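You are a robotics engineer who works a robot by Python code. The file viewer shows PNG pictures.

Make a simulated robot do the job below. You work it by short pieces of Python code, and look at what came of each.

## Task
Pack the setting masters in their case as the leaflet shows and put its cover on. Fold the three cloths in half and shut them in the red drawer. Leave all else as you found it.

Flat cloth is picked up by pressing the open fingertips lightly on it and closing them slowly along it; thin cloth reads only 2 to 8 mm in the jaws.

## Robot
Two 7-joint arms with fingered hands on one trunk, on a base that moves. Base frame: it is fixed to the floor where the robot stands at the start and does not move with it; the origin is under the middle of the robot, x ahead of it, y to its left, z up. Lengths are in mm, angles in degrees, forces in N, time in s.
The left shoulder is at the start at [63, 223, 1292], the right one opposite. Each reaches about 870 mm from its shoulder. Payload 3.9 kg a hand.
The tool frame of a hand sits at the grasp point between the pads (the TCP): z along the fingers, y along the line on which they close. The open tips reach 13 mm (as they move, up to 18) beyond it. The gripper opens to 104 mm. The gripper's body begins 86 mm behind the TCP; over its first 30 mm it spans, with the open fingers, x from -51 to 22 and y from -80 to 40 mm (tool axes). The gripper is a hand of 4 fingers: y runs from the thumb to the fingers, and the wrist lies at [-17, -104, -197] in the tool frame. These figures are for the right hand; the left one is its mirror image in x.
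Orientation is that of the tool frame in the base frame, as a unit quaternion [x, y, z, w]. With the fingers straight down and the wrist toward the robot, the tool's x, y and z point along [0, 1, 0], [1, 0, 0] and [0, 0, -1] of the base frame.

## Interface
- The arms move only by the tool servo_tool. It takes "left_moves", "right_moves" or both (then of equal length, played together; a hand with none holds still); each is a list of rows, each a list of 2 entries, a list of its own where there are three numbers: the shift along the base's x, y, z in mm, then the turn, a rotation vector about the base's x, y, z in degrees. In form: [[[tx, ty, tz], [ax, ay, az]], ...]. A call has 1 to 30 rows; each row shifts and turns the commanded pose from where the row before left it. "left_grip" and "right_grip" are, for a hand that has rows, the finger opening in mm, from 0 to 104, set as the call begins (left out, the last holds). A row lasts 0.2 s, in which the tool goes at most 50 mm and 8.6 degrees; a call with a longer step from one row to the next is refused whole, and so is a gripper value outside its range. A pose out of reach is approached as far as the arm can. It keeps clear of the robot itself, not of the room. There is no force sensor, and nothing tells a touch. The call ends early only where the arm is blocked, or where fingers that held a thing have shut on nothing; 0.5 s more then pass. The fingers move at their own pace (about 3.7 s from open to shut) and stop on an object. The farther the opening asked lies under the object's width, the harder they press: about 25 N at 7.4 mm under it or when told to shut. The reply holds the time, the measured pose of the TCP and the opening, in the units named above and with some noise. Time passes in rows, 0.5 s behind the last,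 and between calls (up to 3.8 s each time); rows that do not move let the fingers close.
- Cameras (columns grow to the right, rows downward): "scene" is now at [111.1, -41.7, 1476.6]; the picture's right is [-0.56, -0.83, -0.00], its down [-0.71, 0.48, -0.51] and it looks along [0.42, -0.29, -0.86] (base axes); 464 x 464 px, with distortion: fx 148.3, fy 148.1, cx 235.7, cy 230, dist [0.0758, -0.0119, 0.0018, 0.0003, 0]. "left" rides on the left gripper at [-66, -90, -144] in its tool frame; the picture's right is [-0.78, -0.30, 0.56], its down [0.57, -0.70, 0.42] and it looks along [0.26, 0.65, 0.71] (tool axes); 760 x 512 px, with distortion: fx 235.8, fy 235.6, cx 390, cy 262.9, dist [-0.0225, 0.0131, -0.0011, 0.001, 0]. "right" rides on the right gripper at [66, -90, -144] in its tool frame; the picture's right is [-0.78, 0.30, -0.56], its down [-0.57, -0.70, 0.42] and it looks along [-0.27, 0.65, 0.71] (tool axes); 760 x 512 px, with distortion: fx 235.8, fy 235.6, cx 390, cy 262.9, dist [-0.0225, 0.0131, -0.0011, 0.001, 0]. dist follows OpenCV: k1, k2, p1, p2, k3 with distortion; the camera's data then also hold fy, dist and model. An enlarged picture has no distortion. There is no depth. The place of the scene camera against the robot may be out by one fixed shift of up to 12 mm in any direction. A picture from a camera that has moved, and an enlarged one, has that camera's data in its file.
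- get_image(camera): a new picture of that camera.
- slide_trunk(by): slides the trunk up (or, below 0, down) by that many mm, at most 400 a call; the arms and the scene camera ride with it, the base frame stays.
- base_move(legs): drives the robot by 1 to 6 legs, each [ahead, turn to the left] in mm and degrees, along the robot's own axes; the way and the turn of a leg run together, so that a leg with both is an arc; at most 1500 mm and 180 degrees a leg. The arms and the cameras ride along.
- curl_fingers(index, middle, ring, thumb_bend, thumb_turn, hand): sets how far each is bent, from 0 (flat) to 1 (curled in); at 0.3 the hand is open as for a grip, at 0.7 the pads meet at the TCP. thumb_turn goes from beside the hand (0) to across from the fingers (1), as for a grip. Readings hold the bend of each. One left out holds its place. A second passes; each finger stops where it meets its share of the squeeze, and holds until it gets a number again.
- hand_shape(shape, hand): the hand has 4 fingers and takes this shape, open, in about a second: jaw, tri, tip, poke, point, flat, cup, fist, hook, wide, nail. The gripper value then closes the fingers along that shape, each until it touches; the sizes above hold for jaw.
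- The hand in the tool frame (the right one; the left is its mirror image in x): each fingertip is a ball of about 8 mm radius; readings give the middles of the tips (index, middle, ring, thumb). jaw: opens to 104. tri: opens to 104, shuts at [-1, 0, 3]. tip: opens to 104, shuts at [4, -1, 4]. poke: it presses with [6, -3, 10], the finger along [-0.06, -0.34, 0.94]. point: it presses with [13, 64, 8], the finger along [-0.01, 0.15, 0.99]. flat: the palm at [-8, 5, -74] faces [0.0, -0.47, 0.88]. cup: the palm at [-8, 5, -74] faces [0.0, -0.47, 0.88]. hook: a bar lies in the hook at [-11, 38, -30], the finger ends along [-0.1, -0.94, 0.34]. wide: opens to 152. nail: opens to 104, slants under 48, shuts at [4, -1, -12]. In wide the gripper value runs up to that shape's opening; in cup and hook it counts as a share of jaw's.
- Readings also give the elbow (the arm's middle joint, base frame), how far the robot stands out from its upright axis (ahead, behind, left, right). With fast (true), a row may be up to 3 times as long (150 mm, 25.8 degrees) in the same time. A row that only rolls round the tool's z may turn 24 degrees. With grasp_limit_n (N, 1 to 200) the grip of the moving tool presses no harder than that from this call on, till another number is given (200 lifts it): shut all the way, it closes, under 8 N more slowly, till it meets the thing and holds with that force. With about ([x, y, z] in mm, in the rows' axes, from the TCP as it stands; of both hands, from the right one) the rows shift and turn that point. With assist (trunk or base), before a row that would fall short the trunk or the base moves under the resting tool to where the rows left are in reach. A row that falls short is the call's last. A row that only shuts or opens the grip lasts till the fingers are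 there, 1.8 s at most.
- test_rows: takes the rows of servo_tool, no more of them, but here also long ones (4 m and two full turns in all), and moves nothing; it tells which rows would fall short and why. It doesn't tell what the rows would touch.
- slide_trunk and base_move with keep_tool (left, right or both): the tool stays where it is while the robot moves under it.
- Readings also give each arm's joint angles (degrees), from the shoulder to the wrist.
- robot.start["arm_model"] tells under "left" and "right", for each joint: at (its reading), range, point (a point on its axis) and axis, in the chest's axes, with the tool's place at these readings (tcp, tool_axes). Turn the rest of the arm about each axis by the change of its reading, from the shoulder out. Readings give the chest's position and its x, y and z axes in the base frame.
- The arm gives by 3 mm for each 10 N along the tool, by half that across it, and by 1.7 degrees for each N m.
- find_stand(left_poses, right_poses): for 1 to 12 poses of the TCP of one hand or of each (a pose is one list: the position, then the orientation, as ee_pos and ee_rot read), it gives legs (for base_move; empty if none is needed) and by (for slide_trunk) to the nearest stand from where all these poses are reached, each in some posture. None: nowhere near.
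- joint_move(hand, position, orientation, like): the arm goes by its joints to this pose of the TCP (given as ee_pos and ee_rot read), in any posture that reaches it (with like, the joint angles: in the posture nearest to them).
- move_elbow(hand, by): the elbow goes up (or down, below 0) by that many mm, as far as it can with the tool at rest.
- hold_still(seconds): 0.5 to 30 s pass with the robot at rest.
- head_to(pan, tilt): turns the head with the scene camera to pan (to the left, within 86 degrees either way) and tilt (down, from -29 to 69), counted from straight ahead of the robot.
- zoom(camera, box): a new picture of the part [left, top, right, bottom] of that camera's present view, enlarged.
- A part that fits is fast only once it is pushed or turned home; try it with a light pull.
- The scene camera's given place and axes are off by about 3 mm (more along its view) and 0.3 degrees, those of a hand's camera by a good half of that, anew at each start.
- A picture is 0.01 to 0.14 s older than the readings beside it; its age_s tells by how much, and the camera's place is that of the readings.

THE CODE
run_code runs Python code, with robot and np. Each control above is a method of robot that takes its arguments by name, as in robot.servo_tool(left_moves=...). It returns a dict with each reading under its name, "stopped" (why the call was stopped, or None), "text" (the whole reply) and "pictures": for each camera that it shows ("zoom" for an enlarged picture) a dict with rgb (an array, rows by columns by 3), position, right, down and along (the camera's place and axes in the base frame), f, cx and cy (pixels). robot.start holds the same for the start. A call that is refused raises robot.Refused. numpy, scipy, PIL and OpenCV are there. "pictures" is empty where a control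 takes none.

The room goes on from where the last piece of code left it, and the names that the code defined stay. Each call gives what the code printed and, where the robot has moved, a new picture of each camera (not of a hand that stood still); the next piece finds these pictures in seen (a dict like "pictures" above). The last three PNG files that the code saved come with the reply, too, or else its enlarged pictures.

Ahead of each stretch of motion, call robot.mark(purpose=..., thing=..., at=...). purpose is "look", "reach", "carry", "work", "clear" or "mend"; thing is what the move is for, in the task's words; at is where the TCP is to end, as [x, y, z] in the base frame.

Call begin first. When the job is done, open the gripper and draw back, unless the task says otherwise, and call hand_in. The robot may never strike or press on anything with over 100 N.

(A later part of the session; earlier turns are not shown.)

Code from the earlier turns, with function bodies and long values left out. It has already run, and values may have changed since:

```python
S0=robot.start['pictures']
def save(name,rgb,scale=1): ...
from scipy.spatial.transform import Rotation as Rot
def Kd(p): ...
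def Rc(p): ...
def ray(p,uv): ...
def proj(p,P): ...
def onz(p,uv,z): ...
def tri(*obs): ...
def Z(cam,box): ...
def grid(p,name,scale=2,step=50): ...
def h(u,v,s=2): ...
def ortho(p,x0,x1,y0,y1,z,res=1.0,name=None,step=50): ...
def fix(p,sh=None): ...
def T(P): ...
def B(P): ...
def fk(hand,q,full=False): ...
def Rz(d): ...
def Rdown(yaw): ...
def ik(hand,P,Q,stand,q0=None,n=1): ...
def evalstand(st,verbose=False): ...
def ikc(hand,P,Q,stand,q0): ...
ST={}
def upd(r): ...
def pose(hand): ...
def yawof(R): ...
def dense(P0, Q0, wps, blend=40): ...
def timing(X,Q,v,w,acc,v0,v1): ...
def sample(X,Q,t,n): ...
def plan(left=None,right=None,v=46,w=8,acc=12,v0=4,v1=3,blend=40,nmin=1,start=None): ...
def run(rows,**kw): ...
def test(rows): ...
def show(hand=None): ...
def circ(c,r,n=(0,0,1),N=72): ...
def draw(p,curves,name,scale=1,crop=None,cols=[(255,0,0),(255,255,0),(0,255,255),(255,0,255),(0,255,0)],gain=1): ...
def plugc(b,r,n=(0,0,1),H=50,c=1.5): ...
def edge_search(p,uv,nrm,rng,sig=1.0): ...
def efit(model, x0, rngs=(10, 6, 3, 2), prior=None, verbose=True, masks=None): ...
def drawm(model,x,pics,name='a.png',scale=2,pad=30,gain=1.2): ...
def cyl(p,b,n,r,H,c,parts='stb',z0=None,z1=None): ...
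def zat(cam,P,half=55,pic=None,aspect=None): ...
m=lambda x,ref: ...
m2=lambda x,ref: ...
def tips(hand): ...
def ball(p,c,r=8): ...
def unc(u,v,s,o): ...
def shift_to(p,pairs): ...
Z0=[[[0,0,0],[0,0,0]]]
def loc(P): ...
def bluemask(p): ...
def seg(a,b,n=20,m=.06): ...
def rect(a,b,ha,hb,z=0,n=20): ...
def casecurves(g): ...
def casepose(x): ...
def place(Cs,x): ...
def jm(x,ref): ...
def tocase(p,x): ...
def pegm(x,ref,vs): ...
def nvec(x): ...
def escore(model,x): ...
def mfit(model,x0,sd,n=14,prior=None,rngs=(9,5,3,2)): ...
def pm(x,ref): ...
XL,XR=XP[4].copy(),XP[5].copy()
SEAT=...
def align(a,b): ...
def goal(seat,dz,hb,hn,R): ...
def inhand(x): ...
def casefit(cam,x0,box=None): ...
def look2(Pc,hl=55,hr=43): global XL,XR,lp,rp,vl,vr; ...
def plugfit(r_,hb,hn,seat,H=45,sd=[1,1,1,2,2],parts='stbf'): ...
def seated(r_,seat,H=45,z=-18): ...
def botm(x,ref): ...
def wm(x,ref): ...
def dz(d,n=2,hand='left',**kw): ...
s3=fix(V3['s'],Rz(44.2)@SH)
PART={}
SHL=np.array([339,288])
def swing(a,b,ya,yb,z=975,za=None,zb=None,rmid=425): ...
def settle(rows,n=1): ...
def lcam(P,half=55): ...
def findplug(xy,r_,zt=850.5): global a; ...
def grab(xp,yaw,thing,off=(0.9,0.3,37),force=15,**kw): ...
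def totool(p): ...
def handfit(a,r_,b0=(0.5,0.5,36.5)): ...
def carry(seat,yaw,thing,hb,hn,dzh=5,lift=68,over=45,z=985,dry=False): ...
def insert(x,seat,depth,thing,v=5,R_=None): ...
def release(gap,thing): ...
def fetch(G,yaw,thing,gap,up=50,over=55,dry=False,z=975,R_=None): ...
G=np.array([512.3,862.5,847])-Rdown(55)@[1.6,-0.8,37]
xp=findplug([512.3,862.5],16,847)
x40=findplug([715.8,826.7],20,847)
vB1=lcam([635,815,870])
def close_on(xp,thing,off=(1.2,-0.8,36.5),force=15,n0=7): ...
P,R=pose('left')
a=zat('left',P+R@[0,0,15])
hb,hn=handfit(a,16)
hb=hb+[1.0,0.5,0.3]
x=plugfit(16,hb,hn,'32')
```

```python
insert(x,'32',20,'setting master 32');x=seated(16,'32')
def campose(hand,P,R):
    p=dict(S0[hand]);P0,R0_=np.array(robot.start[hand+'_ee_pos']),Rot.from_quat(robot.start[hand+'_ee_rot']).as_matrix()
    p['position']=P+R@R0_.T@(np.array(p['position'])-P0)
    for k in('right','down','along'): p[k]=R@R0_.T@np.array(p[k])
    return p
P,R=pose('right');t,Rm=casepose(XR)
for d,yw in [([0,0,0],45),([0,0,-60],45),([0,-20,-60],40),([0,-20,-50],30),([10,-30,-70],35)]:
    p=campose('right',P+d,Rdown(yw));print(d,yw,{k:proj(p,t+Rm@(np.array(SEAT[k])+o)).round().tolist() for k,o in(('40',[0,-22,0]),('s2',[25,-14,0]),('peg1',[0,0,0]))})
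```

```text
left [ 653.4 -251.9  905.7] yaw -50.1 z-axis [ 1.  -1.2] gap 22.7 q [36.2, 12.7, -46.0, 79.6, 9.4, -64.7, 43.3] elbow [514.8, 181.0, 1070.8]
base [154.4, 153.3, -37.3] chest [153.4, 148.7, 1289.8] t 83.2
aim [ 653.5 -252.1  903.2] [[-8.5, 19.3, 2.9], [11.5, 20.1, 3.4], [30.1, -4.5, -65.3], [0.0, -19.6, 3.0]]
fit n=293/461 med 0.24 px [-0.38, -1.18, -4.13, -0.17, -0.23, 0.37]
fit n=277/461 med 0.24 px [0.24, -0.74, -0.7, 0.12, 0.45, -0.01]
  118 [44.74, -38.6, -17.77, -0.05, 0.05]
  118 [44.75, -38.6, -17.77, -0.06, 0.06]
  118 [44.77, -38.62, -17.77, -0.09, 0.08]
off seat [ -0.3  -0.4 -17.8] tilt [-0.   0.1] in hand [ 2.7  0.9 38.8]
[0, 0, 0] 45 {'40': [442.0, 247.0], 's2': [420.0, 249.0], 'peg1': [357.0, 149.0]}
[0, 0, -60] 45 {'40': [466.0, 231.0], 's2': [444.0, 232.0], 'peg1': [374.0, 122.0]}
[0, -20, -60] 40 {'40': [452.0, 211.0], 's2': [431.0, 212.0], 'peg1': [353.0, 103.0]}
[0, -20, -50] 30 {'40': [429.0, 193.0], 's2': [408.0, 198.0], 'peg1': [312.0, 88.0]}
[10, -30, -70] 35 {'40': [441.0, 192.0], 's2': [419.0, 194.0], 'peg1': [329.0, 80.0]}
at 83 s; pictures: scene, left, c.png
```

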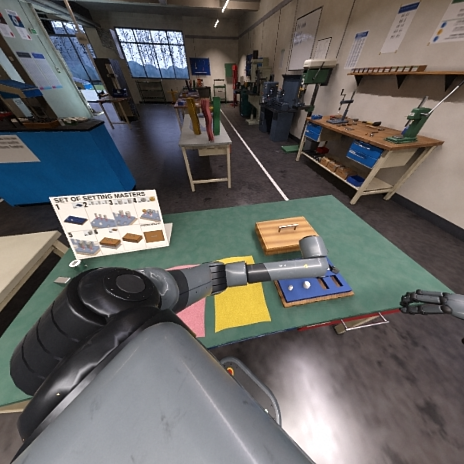

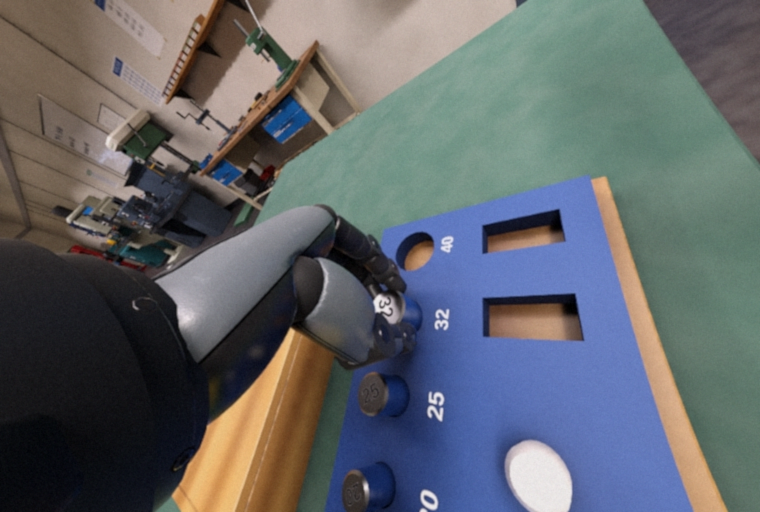

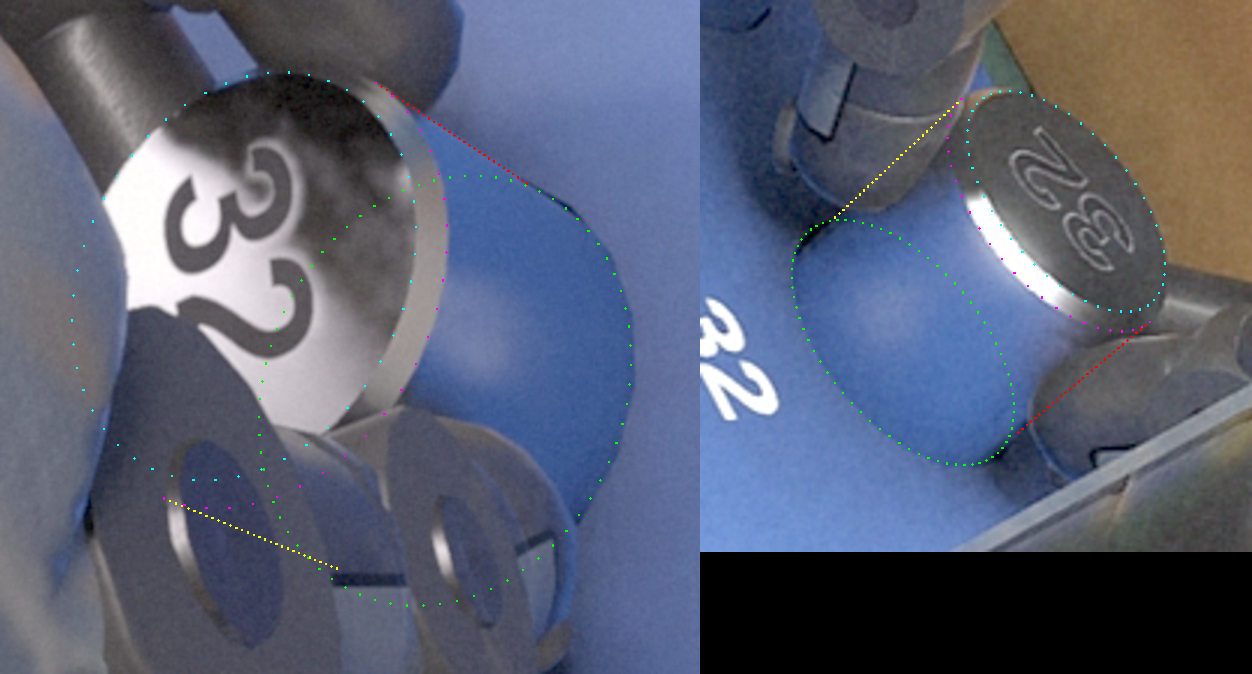

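```python
release(42,'setting master 32')
G=x40+[0,0,0.3]-Rdown(50)@[1.2,-0.8,36.5]
P,R=pose('left');Pr,Rr=pose('right')
rows=settle(plan(left=[(P+[0,0,50],R,22)]+swing(P,G,yawof(R),50)+[(G+[0,0,55],Rdown(50),22),(G,Rdown(50))],right=[(Pr+[0,-10,-35],Rdown(25))]))
r=test(rows)
assert 'every row is in reach' in r['text']
robot.mark(purpose='reach',thing='setting master 40',at=G.tolist());run(rows,left_grip=58);show();print(G)
xp=findplug(x40[:2],20,847);P,R=pose('left');print(R.T@(xp-P))
```

```text
31 rows: every row is in reach
left fingertips at the last pose, as now bent (base frame): [[743.0, 843.0, 878.0], [727.0, 856.0, 878.0], [690.0, 841.0, 937.0], [698.0, 804.0, 880.0]]
right fingertips at the last pose, as now bent (base frame): [[449.0, -415.0, 967.0], [459.0, -435.0, 966.0], [470.0, -457.0, 970.0], [346.0, -476.0, 969.0]]
left [716.6 826.8 883.1] yaw 50.0 z-axis [-0.  -0.1] gap 58.1 q [-30.8, 45.2, 49.6, 59.7, 35.6, -48.1, 29.6] elbow [378.0, 525.1, 1127.9]
right [ 400.9 -450.6  970.2] yaw 25.3 z-axis [-0.1 -0.2] gap 103.7 q [22.5, 66.7, -23.1, 96.8, 95.3, -65.1, -46.1] elbow [7.2, -338.2, 1190.8]
base [154.4, 153.3, -37.3] chest [153.5, 148.8, 1289.8] t 92.0
[717.5 826.3 883.2]
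  54 [714.57, 824.85, 847.7]
  54 [714.57, 824.84, 847.71]
  54 [714.58, 824.88, 847.66]
[ 0.3 -2.7 35.4]
at 92 s; pictures: scene, right, left, c.png
```

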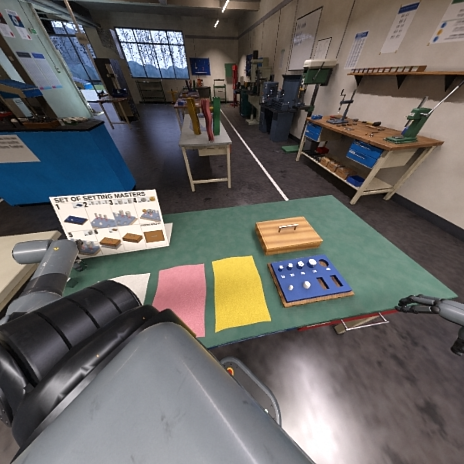

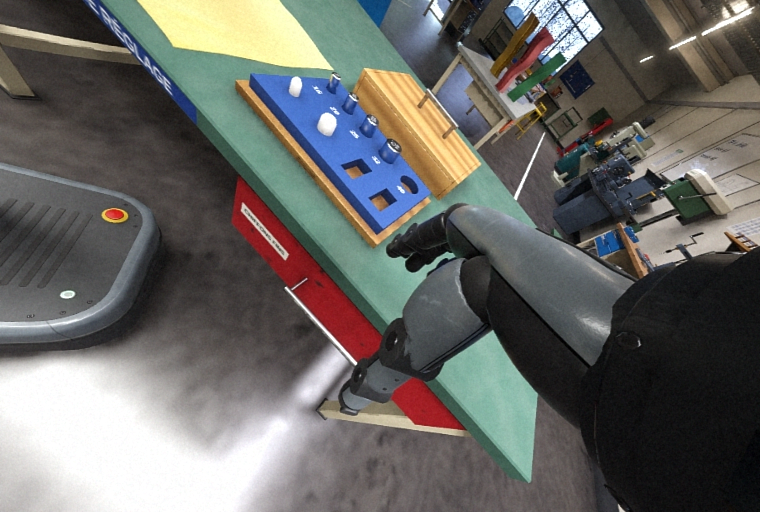

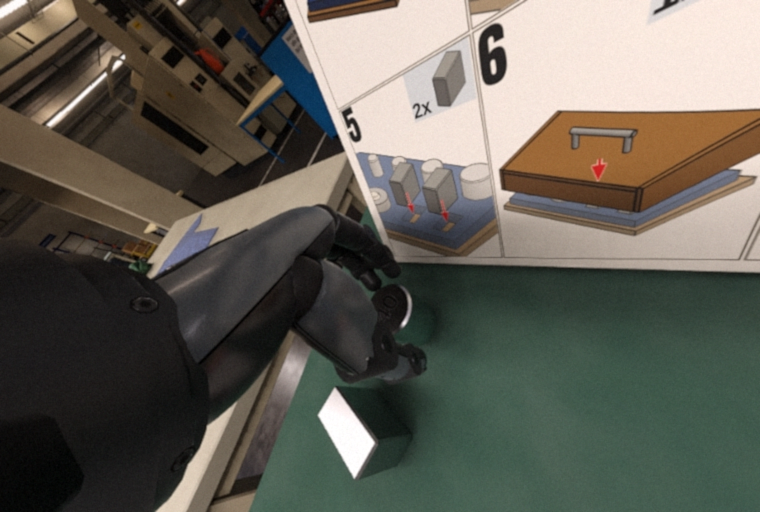

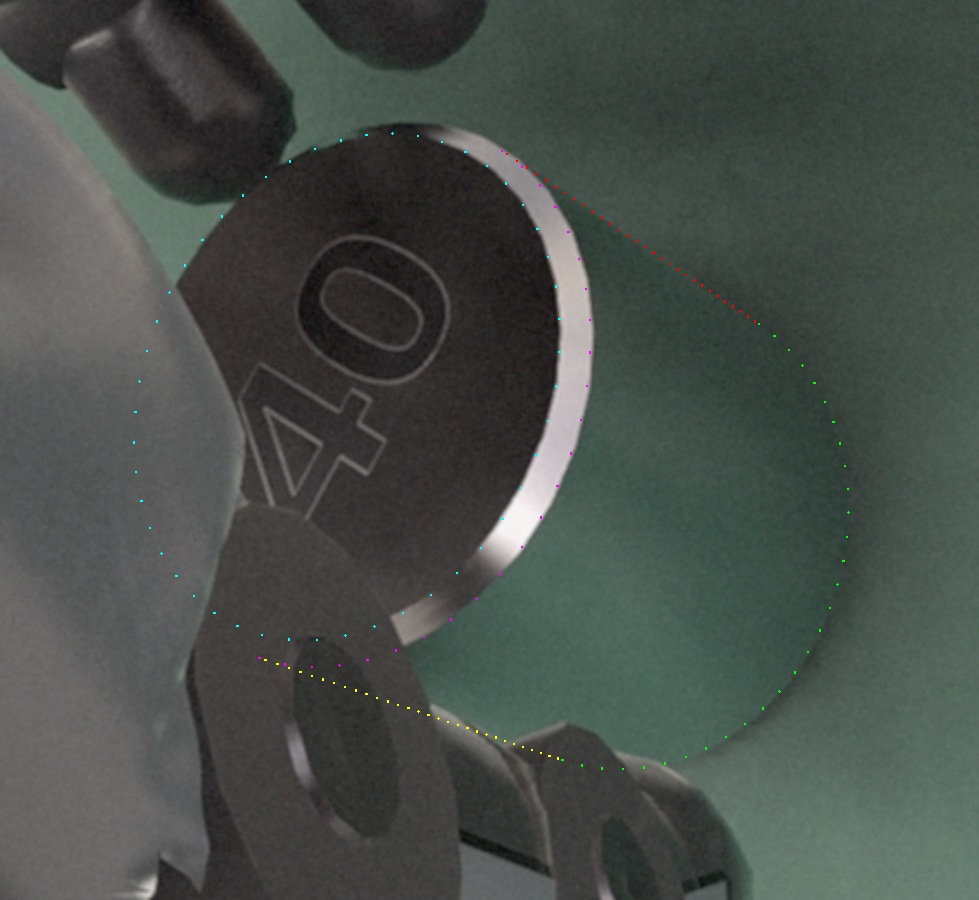

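```python
vB2=lcam([635,815,870],65)
close_on(P+R@[1.2,-0.8,36.5],'setting master 40',force=22)
P,R=pose('left');a=zat('left',P+R@[0,0,15]);hb,hn=handfit(a,20)
hb=hb+[1.5,0.8,0.8]
r=carry('40',-58,'setting master 40',hb,hn,dry=True)
```

```text
left [716.8 827.  882.9] yaw 50.0 z-axis [-0.  -0.1] gap 28.4 q [-30.8, 45.2, 49.6, 59.7, 35.6, -48.1, 29.6] elbow [378.0, 525.1, 1127.9]
base [154.4, 153.3, -37.3] chest [153.8, 149.0, 1289.8] t 93.9
[0. 0. 0.] [[-8.9, 22.0, 3.9], [10.8, 22.9, 4.4], [29.9, -7.2, -58.6], [-0.1, -25.4, 2.7]]
  47 [-0.32, -0.8, 35.32, -0.19, 0.16]
  46 [-0.28, -0.76, 35.42, -0.19, 0.21]
  46 [-0.36, -0.86, 35.15, -0.22, 0.11]
32 rows: every row is in reach
left fingertips at the last pose, as now bent (base frame): [[670.0, -340.0, 922.0], [688.0, -330.0, 922.0], [687.0, -294.0, 985.0], [653.0, -295.0, 923.0]]
at 94 s; pictures: scene, left, a.png
```

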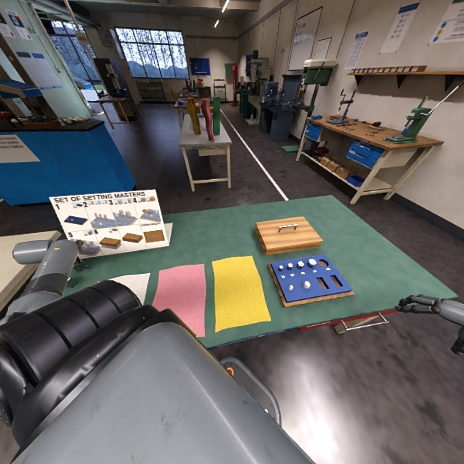

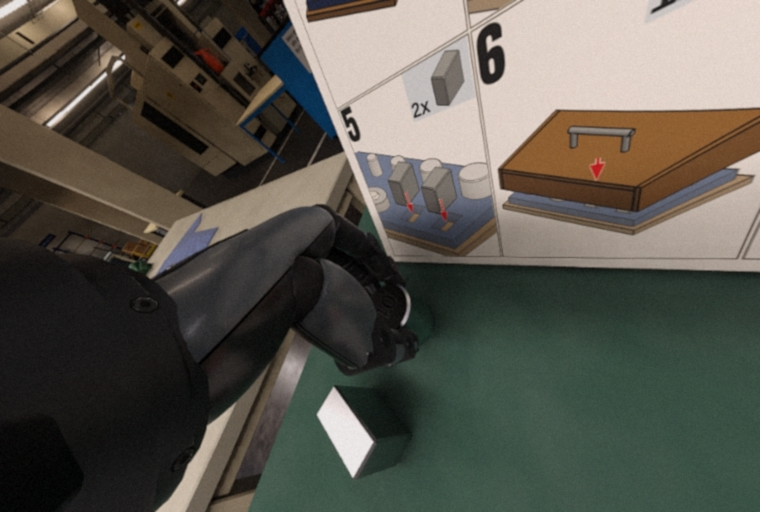

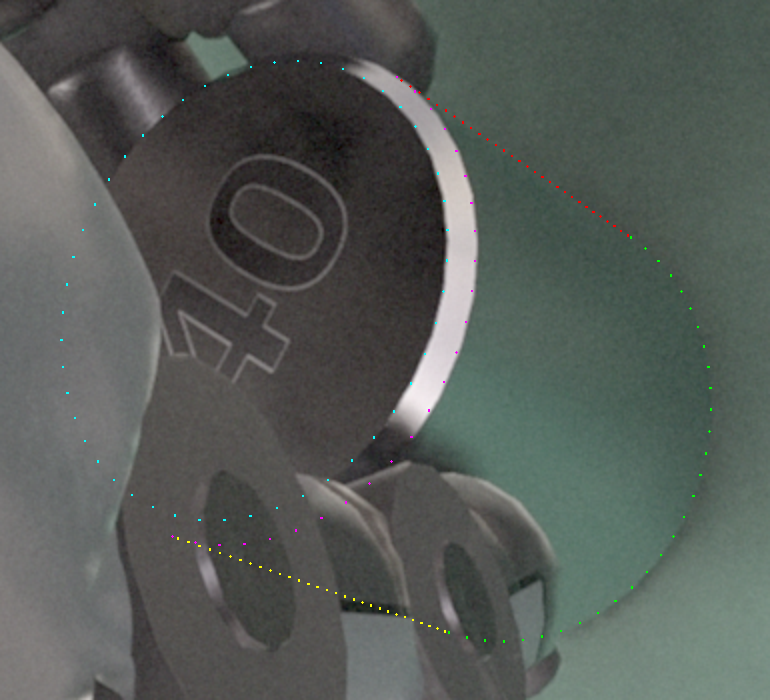

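```python
def plan1(nmax=29,**kw):
    for v,acc in((46,12),(49.3,13),(49.3,16),(54,16),(58,16),(62,17),(68,18)):
        rows=plan(v=v,acc=acc,w=8.3 if v<50 else 8.3*v/49,**kw)
        if len(next(iter(rows.values())))<=nmax: break
    return rows,({'fast':True} if v>50 else {})
def carry(seat,yaw,thing,hb,hn,dzh=5,lift=83,over=45,z=985,dry=False,R_=None,mid=None):
    P,R=pose('left');G,RG=goal(seat,dzh,hb,hn,Rdown(yaw) if R_ is None else R_)
    wp=[(P+[0,0,lift],R,25)]+(mid or swing(P,G,yawof(R),yaw,z=z))+[(G+[0,0,over],RG,22),(G,RG)]
    rows,kw=plan1(left=wp);rows=settle(rows)
    if dry: print(kw);return test(rows)
    robot.mark(purpose='carry',thing=thing,at=G.tolist());run(rows,**kw);show('left');print(G,ST['left_fingertips'],kw)
def fetch(G,yaw,thing,gap,up=50,over=55,dry=False,z=975,R_=None,mid=None):
    P,R=pose('left');G=np.array(G,float);RG=Rdown(yaw) if R_ is None else R_
    rows,kw=plan1(left=[(P+[0,0,up],R,22)]+(mid or swing(P,G,yawof(R),yaw,z=z))+[(G+[0,0,over],RG,22),(G,RG)]);rows=settle(rows)
    if dry: print(kw);return test(rows)
    robot.mark(purpose='reach',thing=thing,at=G.tolist());run(rows,left_grip=gap,**kw);show('left');print(G,kw)
carry('40',-58,'setting master 40',hb,hn,dzh=6,lift=70)
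x=plugfit(20,hb,hn,'40')
```

```text
left [ 666.9 -316.4  926. ] yaw -57.8 z-axis [ 0.3 -0. ] gap 27.0 q [52.1, 9.4, -51.2, 62.5, 24.7, -57.8, 36.9] elbow [534.9, 120.0, 1127.1]
base [154.3, 153.3, -37.3] chest [154.1, 147.8, 1290.1] t 100.1
[ 665.6 -315.9  927. ] [[-8.3, 21.2, 4.3], [10.9, 21.9, 4.2], [30.1, -3.2, -63.7], [0.3, -26.3, 3.1]] {}
fit n=226/461 med 0.25 px [0.71, -0.92, -4.95, 0.06, -0.09, 0.33]
fit n=407/461 med 0.20 px [1.13, -1.05, -1.23, 0.14, 0.45, -0.03]
  176 [46.07, -103.87, 6.0, 0.23, 0.58]
  175 [46.07, -103.87, 6.0, 0.22, 0.59]
  175 [46.07, -103.87, 6.01, 0.21, 0.59]
off seat [1.06, -0.52, 6.0] tilt [0.2 0.6] in hand [ 1.9  0.3 36.5] [ 0.5 -0.3]
at 100 s; pictures: scene, left, c.png
```

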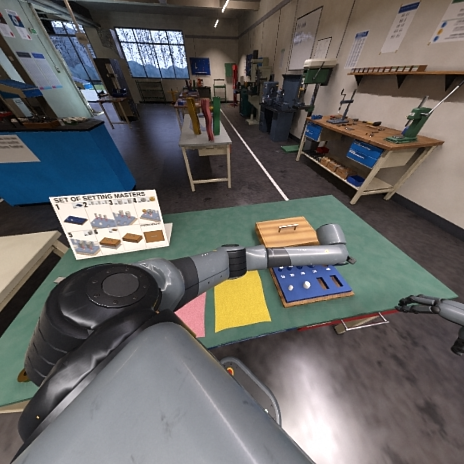

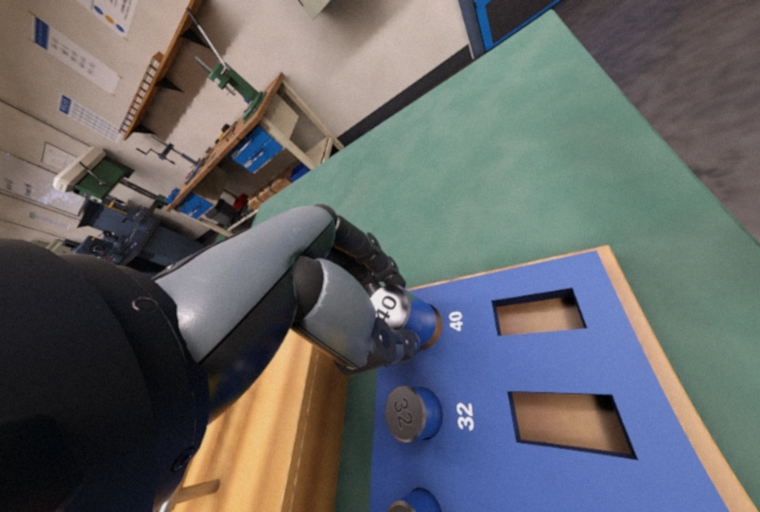

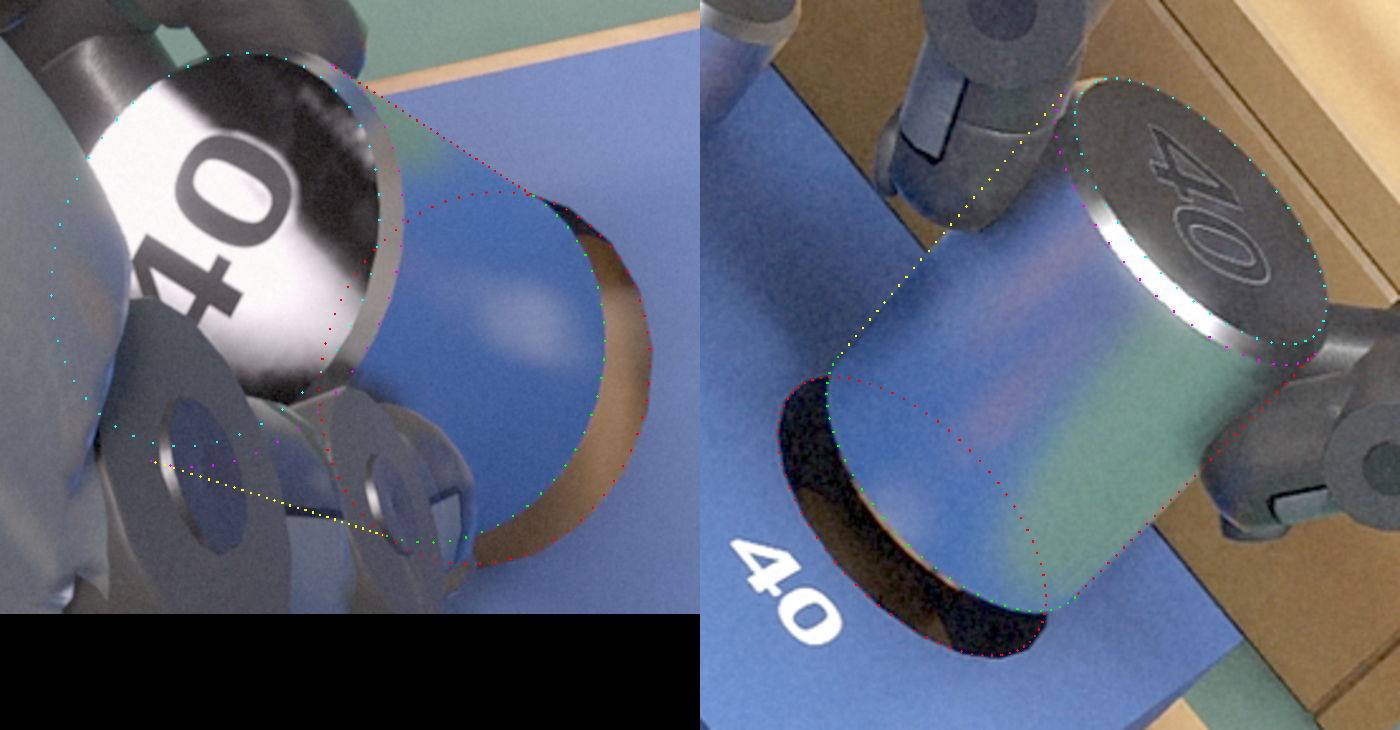

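```python
insert(x,'40',20,'setting master 40');x=seated(20,'40')
# ring sizes from the stored scene and hand views
def ringm(p,b,n,ro,ri,H,c=1.0,parts='sfbti'):
    out=cyl(p,b,n,ro,H,c,parts.replace('i',''));n=np.array(n,float)/np.linalg.norm(n)
    if 'i' in parts: out.append((p,circ(np.array(b)+n*H,ri,n,50)))
    return out
for nm,x0 in(('brass',[362.7,728.6,22,7.7,20]),('steel',[468.1,744.9,29,12.5,20])):
    m=lambda x,ref:ringm(s3,[x[0],x[1],855.5],(0,0,1),x[2],x[3],x[4]);xx=mfit(m,x0,[1,1,1,.5,1],n=6);drawm(m,xx,[s3],nm+'.png',6,12)
```

```text
left [ 665.3 -316.5  902.7] yaw -57.8 z-axis [0.3 0.3] gap 27.0 q [51.5, 7.8, -52.3, 58.5, 23.9, -54.8, 36.9] elbow [528.0, 115.8, 1123.0]
base [154.4, 153.3, -37.3] chest [153.7, 148.2, 1290.1] t 102.0
aim [ 665.7 -316.4  900. ] [[-8.3, 21.2, 4.3], [10.9, 21.9, 4.2], [30.1, -3.2, -63.7], [0.3, -26.3, 3.1]]
fit n=217/461 med 0.26 px [0.32, -0.55, -4.14, 0.24, -0.02, 0.33]
fit n=390/461 med 0.20 px [1.3, -0.79, -1.26, 0.14, 0.45, -0.05]
  127 [45.1, -104.02, -17.76, -0.22, 0.28]
  127 [45.1, -104.04, -17.77, -0.22, 0.3]
  127 [45.11, -104.03, -17.77, -0.23, 0.29]
off seat [  0.1  -0.7 -17.8] tilt [-0.2  0.3] in hand [ 2.1  0.5 36.5]
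  188 [362.92, 729.63, 20.79, 7.65, 18.58]
  188 [362.92, 729.63, 20.79, 7.65, 18.58]
  187 [362.93, 729.65, 20.79, 7.65, 18.56]
  150 [467.83, 744.57, 26.42, 12.17, 19.09]
  150 [467.85, 744.6, 26.44, 12.17, 19.08]
  150 [467.83, 744.57, 26.41, 12.17, 19.11]
at 102 s; pictures: scene, left, c.png, brass.png, steel.png
```

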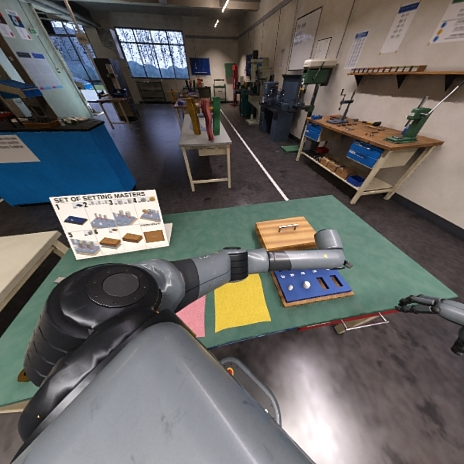

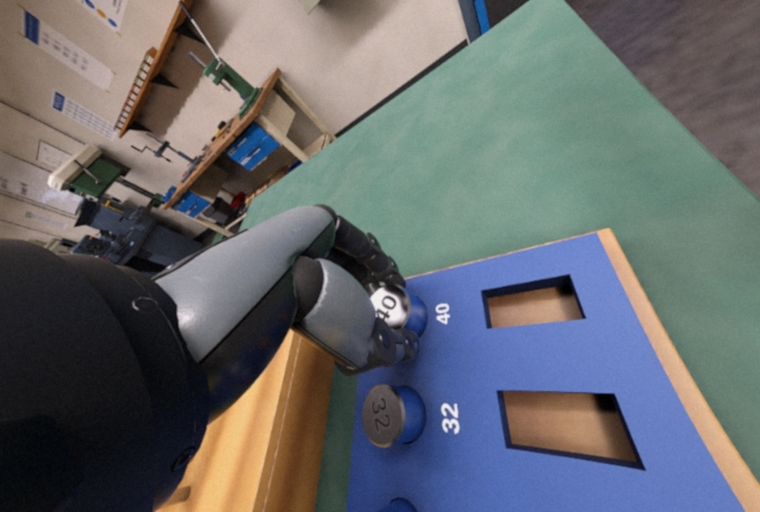

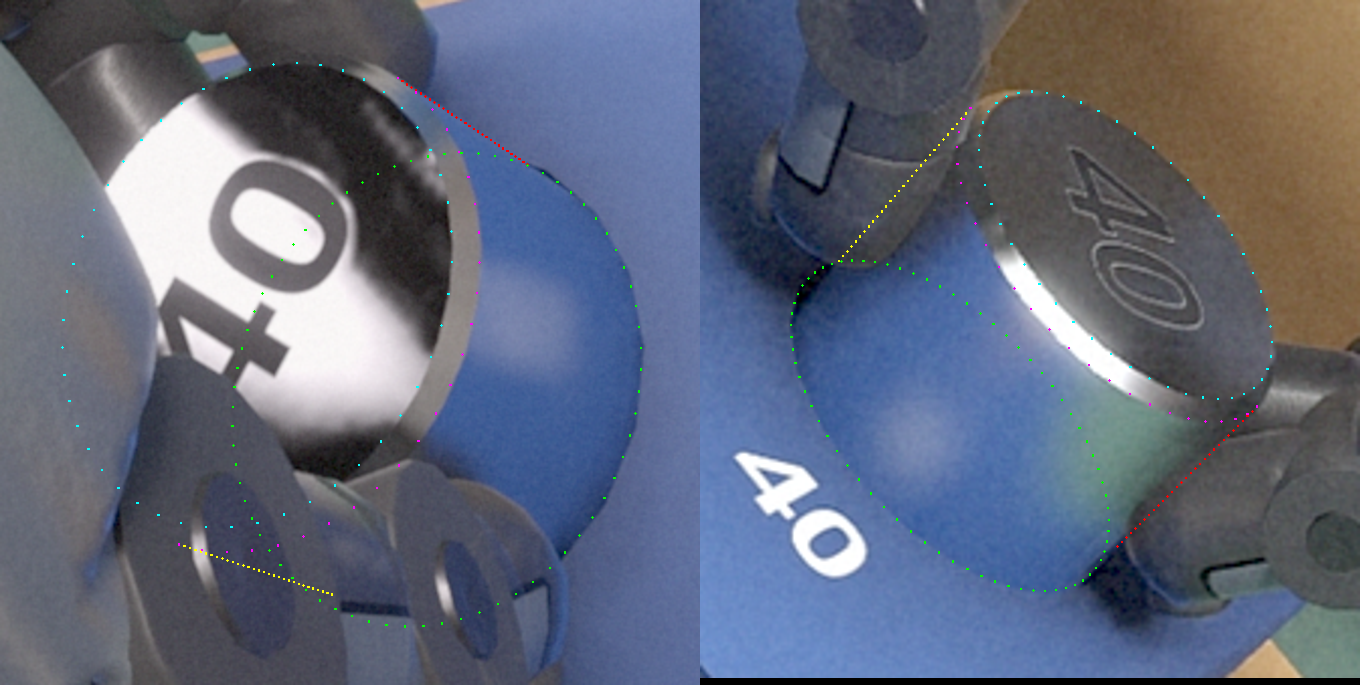

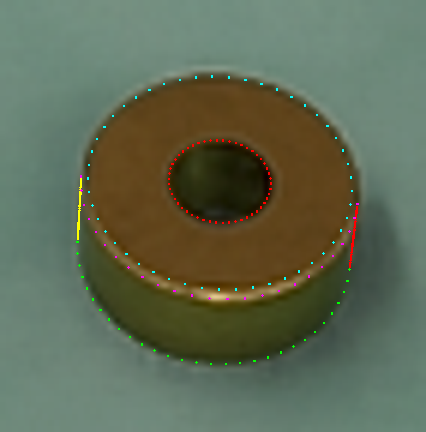

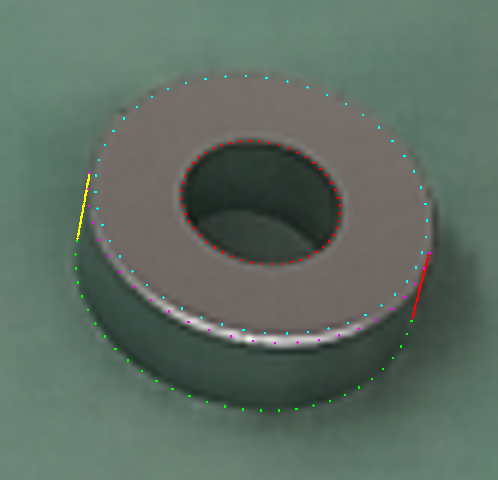

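```python
def swing(a,b,ya,yb,z=975,rmid=425):
    a=np.array(a,float);b=np.array(b,float);pa=a[:2]-SHL;pb=b[:2]-SHL;aa,ab=np.degrees(np.arctan2(pa[1],pa[0])),np.degrees(np.arctan2(pb[1],pb[0]))
    w=[];angs=[-17,17]
    if max(aa,ab)>66 and min(np.linalg.norm(pa),np.linalg.norm(pb))<520: angs.append(51)
    if min(aa,ab)<-58 and (np.linalg.norm(pa) if aa<ab else np.linalg.norm(pb))<520: angs=[-28,0,28,56] if len(angs)==3 else [-28,0,24]
    hf=(angs[1]-angs[0])/2
    for ang in sorted(angs,reverse=bool(aa>ab)):
        t=(ang-aa)/(ab-aa);w.append(([*(SHL+rmid/np.cos(np.radians(hf))*np.array([np.cos(np.radians(ang)),np.sin(np.radians(ang))])),z],Rdown(ya+(yb-ya)*t),150))
    return w
GB=np.array([360,730,895.])
r=fetch(GB,70,'brass setting ring',64,over=35,dry=True,z=965)
```

```text
{'fast': True}
29 rows: left hand would fall short: row 25, 26, 27, 28, 29 (row 25: the arm would meet the robot's body; short by 35.0 mm and 4.0 degrees; another posture of the arm reaches the last pose; with assist the robot looks for a place from which the rows are in reach)
left fingertips at the last pose, as now bent (base frame): [[375.0, 747.0, 889.0], [357.0, 755.0, 889.0], [330.0, 737.0, 957.0], [351.0, 706.0, 890.0]]
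at 102 s; pictures: scene
```

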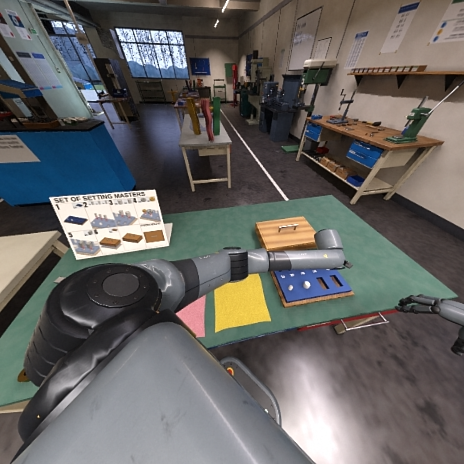

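```python
for yw in (85,100,115,130):
    print(yw);r=fetch([360,730,862],yw,'brass setting ring',64,over=65,dry=True,z=965)
```

```text
85
{'fast': True}
30 rows: left hand would fall short: row 26, 27, 28, 29, 30 (row 26: the arm would meet the robot's body; short by 41.0 mm and 5.0 degrees; another posture of the arm reaches the last pose; with assist the robot looks for a place from which the rows are in reach)
left fingertips at the last pose, as now bent (base frame): [[371.0, 751.0, 856.0], [351.0, 753.0, 856.0], [330.0, 729.0, 924.0], [358.0, 705.0, 857.0]]
100
{'fast': True}
30 rows: every row is in reach
left fingertips at the last pose, as now bent (base frame): [[365.0, 753.0, 856.0], [345.0, 750.0, 856.0], [331.0, 721.0, 924.0], [364.0, 705.0, 857.0]]
115
{'fast': True}
30 rows: every row is in reach
left fingertips at the last pose, as now bent (base frame): [[359.0, 753.0, 856.0], [340.0, 745.0, 856.0], [334.0, 714.0, 924.0], [371.0, 707.0, 857.0]]
130
{'fast': True}
30 rows: every row is in reach
left fingertips at the last pose, as now bent (base frame): [[353.0, 752.0, 856.0], [337.0, 740.0, 856.0], [339.0, 708.0, 924.0], [376.0, 710.0, 857.0]]
at 102 s; pictures: scene
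```

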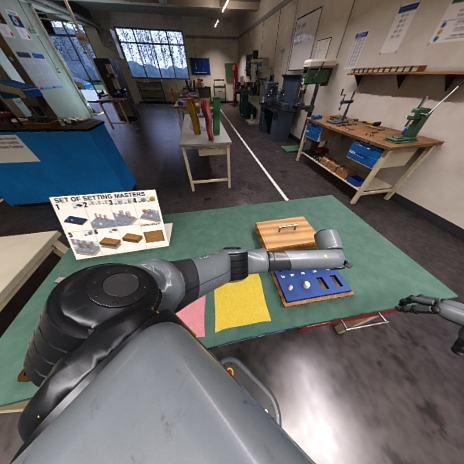

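```python
release(46,'setting master 40')
fetch([360,730,893],108,'brass setting ring',62,over=35,z=965)
def findring(xy,ro,ri,H,zt=847.5,free=False):
    global a
    a=lcam([*xy,zt+10],60)
    m=(lambda x,ref:ringm(a,x[:3],(0,0,1),x[3],x[4],x[5])) if free else (lambda x,ref:ringm(a,x[:3],(0,0,1),ro,ri,H))
    x=mfit(m,[*xy,zt]+([ro,ri,H] if free else []),[3,3,1]+([.2,.1,.4] if free else []),prior=[9,9,2]+([.5,.1,1] if free else []),rngs=(20,12,6,3,2));drawm(m,x,[a],'c.png',2.5,60,1.5);return x
xb=findring([360,730],21,8,18,free=True)
```

```text
left [359.6 729.7 893.5] yaw 108.2 z-axis [0.1 0.2] gap 60.5 q [-66.3, -3.2, 46.4, 116.7, 10.5, -73.9, 91.9] elbow [108.0, 411.1, 1153.0]
base [154.3, 153.3, -37.3] chest [153.2, 148.7, 1289.7] t 110.0
[360. 730. 893.] {'fast': True}
  122 [355.7, 727.84, 855.33, 21.72, 8.19, 0.94]
  122 [355.46, 728.0, 854.86, 21.78, 8.21, 0.94]
  121 [355.69, 727.84, 855.3, 21.73, 8.18, 0.94]
at 110 s; pictures: scene, left, c.png
```

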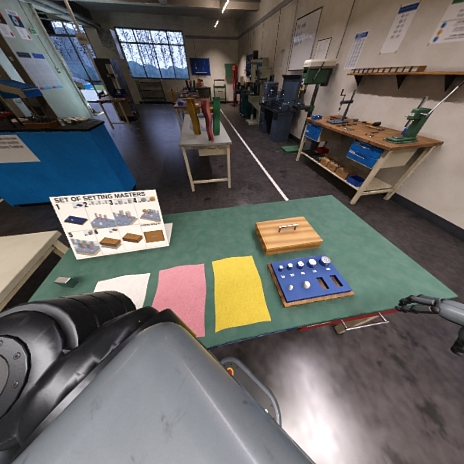

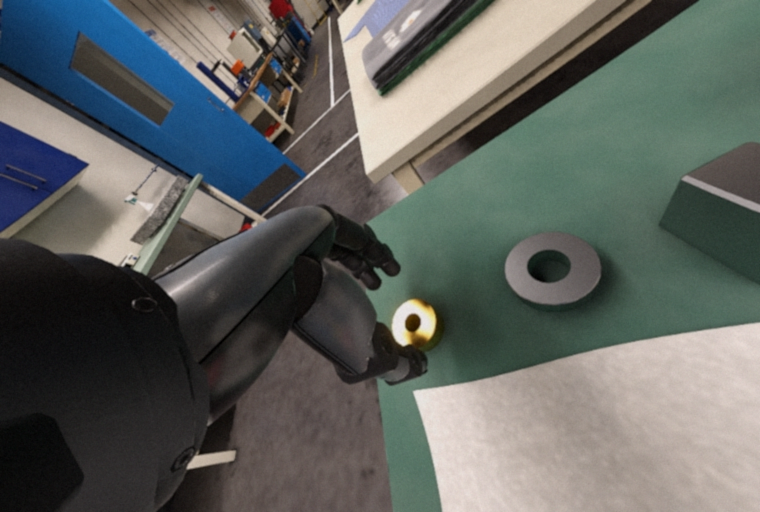

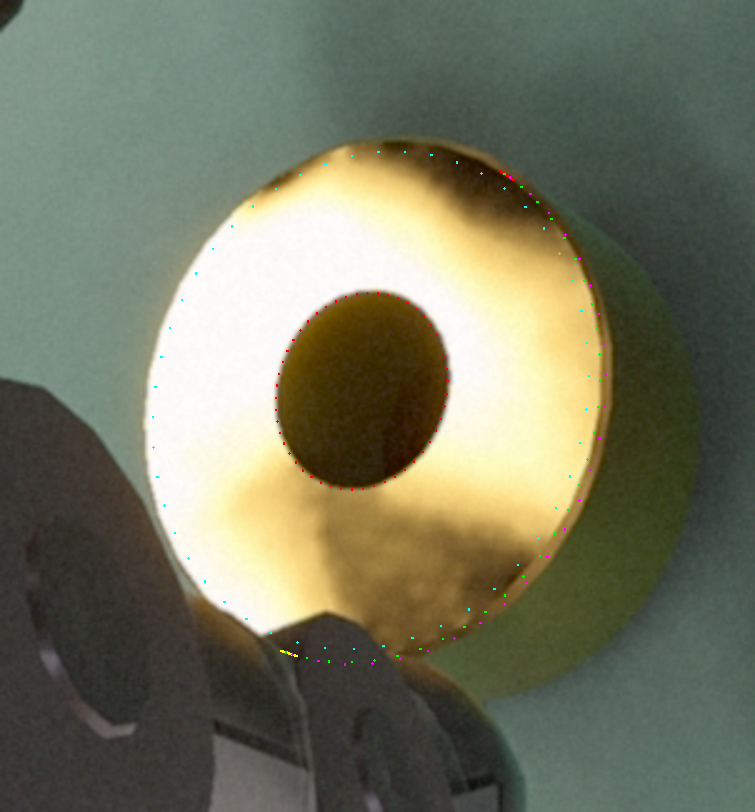

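```python
def ringm(p,b,n,ro,ri,H,c=0.8,parts='sfbti'):
    out=cyl(p,b,n,ro,H,c,parts.replace('i',''));n=np.array(n,float)/np.linalg.norm(n)
    if 'i' in parts: out.append((p,circ(np.array(b)+n*H,ri,n,50)))
    return out
ab=lcam([360,730,858],60);as_=lcam([465,744,858],60)
for nm,p,ri,ro,xy in(('brass',ab,8,21.2,[359,727]),('steel',as_,12.5,26.7,[465,744])):
    m=lambda x,ref:ringm(p,[x[0],x[1],x[2]-18],(0,0,1),x[3],ri,18,parts='tif')
    xx=mfit(m,[*xy,864,ro],[3,3,1,.1],n=8,prior=[9,9,5,1],rngs=(20,12,6,3,2))
    m2=lambda x,ref:ringm(p,[xx[0],xx[1],xx[2]-x[0]],(0,0,1),xx[3],ri,x[0],parts='b')
    hh=efit(m2,[18],rngs=(6,3,2));m3=lambda x,ref:ringm(p,[xx[0],xx[1],xx[2]-hh[0]],(0,0,1),xx[3],ri,hh[0]);drawm(m3,xx,[p],nm+'.png',2,30,1.5)
    PART[nm]=np.r_[xx,hh]
```

```text
99 [358.38, 726.16, 861.28, 21.76]
  99 [358.36, 726.17, 861.24, 21.76]
  99 [358.39, 726.15, 861.29, 21.76]
fit n=25/30 med 0.18 px [18.43]
  99 [466.7, 741.43, 864.2, 27.36]
  99 [466.71, 741.45, 864.17, 27.37]
  99 [466.71, 741.44, 864.18, 27.37]
fit n=20/30 med 0.18 px [18.21]
at 110 s; pictures: brass.png, steel.png
```

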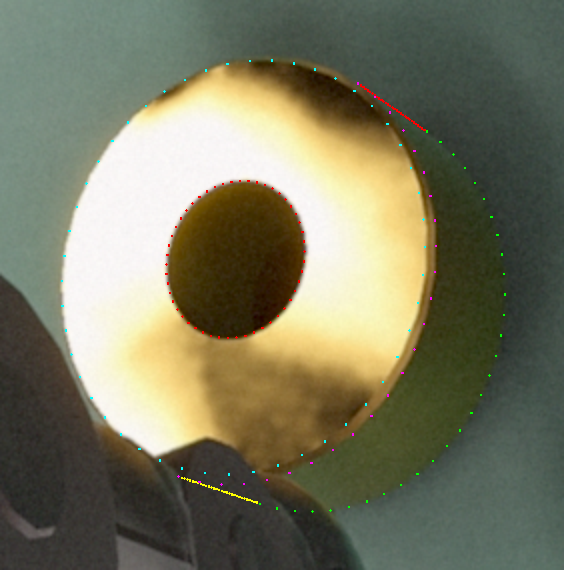

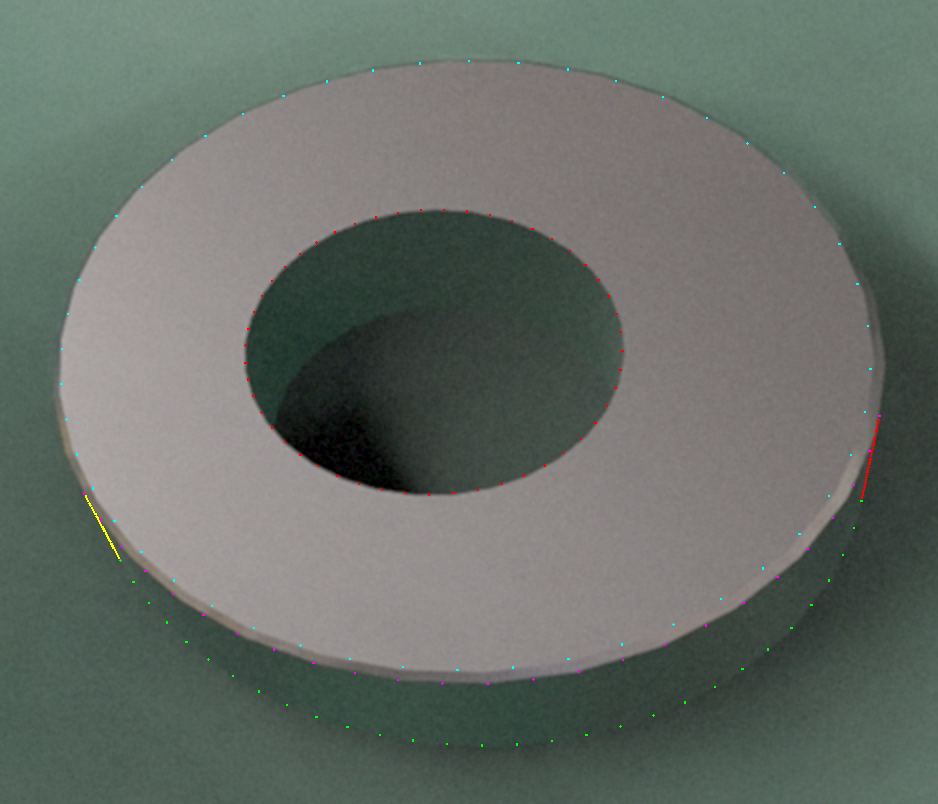

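```python
o=np.array(ab['position']);c=PART['brass'][:3];c=o+(c-o)*(864-o[2])/(c[2]-o[2]);print(c)
r=test(plan(left=[(c-[0,0,2.5],Rdown(108))]))
if 'every row' in r['text']:
    grab(c-[0,0,18],108,'brass setting ring',off=(1.2,-0.8,15.5),force=16)
    P,R=pose('left');a=zat('left',P+R@[0,0,8],60);save('a.png',a['rgb'])
```

```text
[359.8 725.2 864. ]
3 rows: every row is in reach
left fingertips at the last pose, as now bent (base frame): [[357.0, 764.0, 857.0], [337.0, 758.0, 857.0], [333.0, 709.0, 915.0], [371.0, 688.0, 858.0]]
left [360.9 726.  860.4] yaw 107.8 z-axis [-0.1 -0.1] gap 35.4 q [-65.9, -1.8, 42.0, 112.5, 8.2, -70.2, 95.5] elbow [112.0, 416.2, 1151.1]
base [154.4, 153.3, -37.3] chest [153.5, 148.8, 1289.9] t 113.2
[360.7 726.3 861.5] [[-10.1, 23.7, 3.9], [11.0, 25.1, 3.1], [30.3, -7.1, -58.1], [0.0, -27.6, 2.8]]
at 113 s; pictures: scene, left, a.png
```

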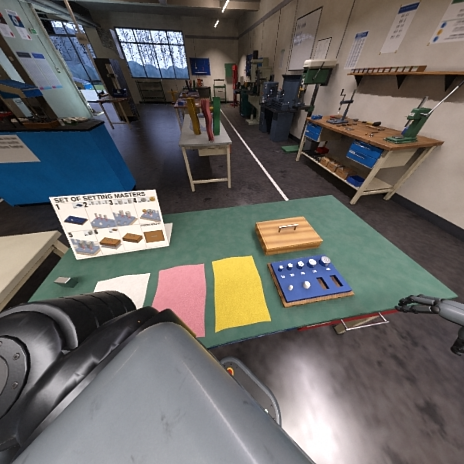

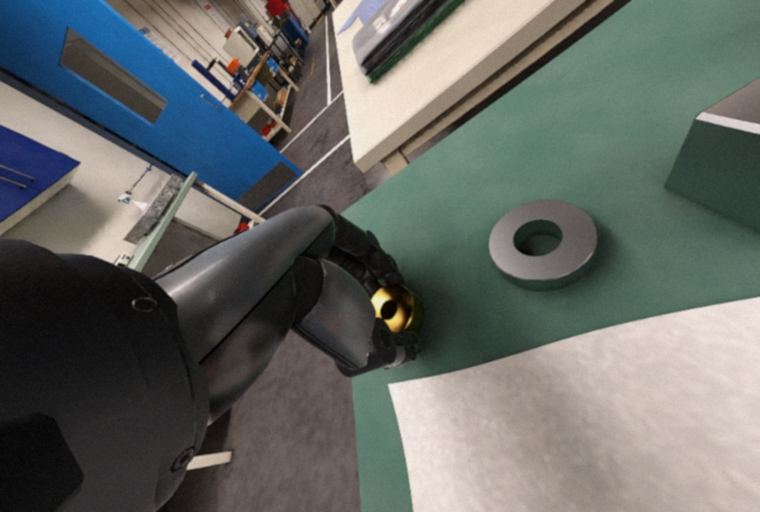

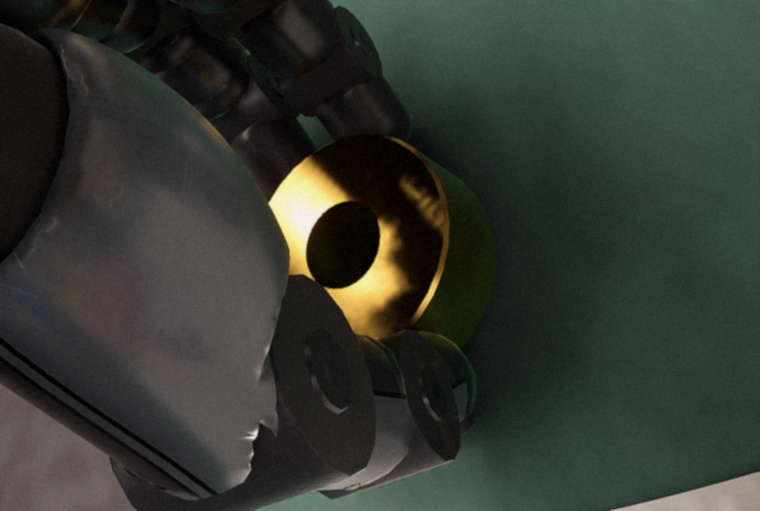

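```python
as2=lcam([465,744,858],65);vA2=lcam([545,735,880],100);save('b.png',vA2['rgb'])
m=lambda x,ref:sum([ringm(p,x[:3],(0,0,1),x[3],x[4],18) for p in(as_,as2)],[])
xs=mfit(m,[466,741,846,27.3,12.5],[1,1,1,.1,.1],n=6,prior=[5,5,5,1,.5])
q=totool(a);m=lambda x,ref:ringm(q,x[:3],nvec(x)*[1,1,-1],21.4,7.95,18)
xx=mfit(m,[0.5,0.5,15,0,0],[1,1,1,1,1],prior=[3,3,1,2,2]);drawm(m,xx,[q],'a.png',2,30,1.8);hb,hn=xx[:3],nvec(xx)*[1,1,-1]
r=carry('peg1',-48,'brass setting ring',hb,hn,dzh=27,over=22,z=960,lift=75,dry=True)
```

```text
177 [466.96, 742.81, 843.2, 27.81, 12.72]
  174 [467.0, 742.94, 842.9, 27.85, 12.74]
  158 [466.05, 741.73, 845.18, 27.54, 12.61]
  121 [1.14, -0.53, 14.92, 0.27, 0.48]
  121 [1.12, -0.55, 14.89, 0.27, 0.53]
  120 [1.15, -0.49, 14.97, 0.28, 0.49]
{}
29 rows: every row is in reach
left fingertips at the last pose, as now bent (base frame): [[557.0, -146.0, 923.0], [573.0, -134.0, 924.0], [565.0, -98.0, 985.0], [530.0, -103.0, 924.0]]
at 113 s; pictures: scene, b.png, a.png
```

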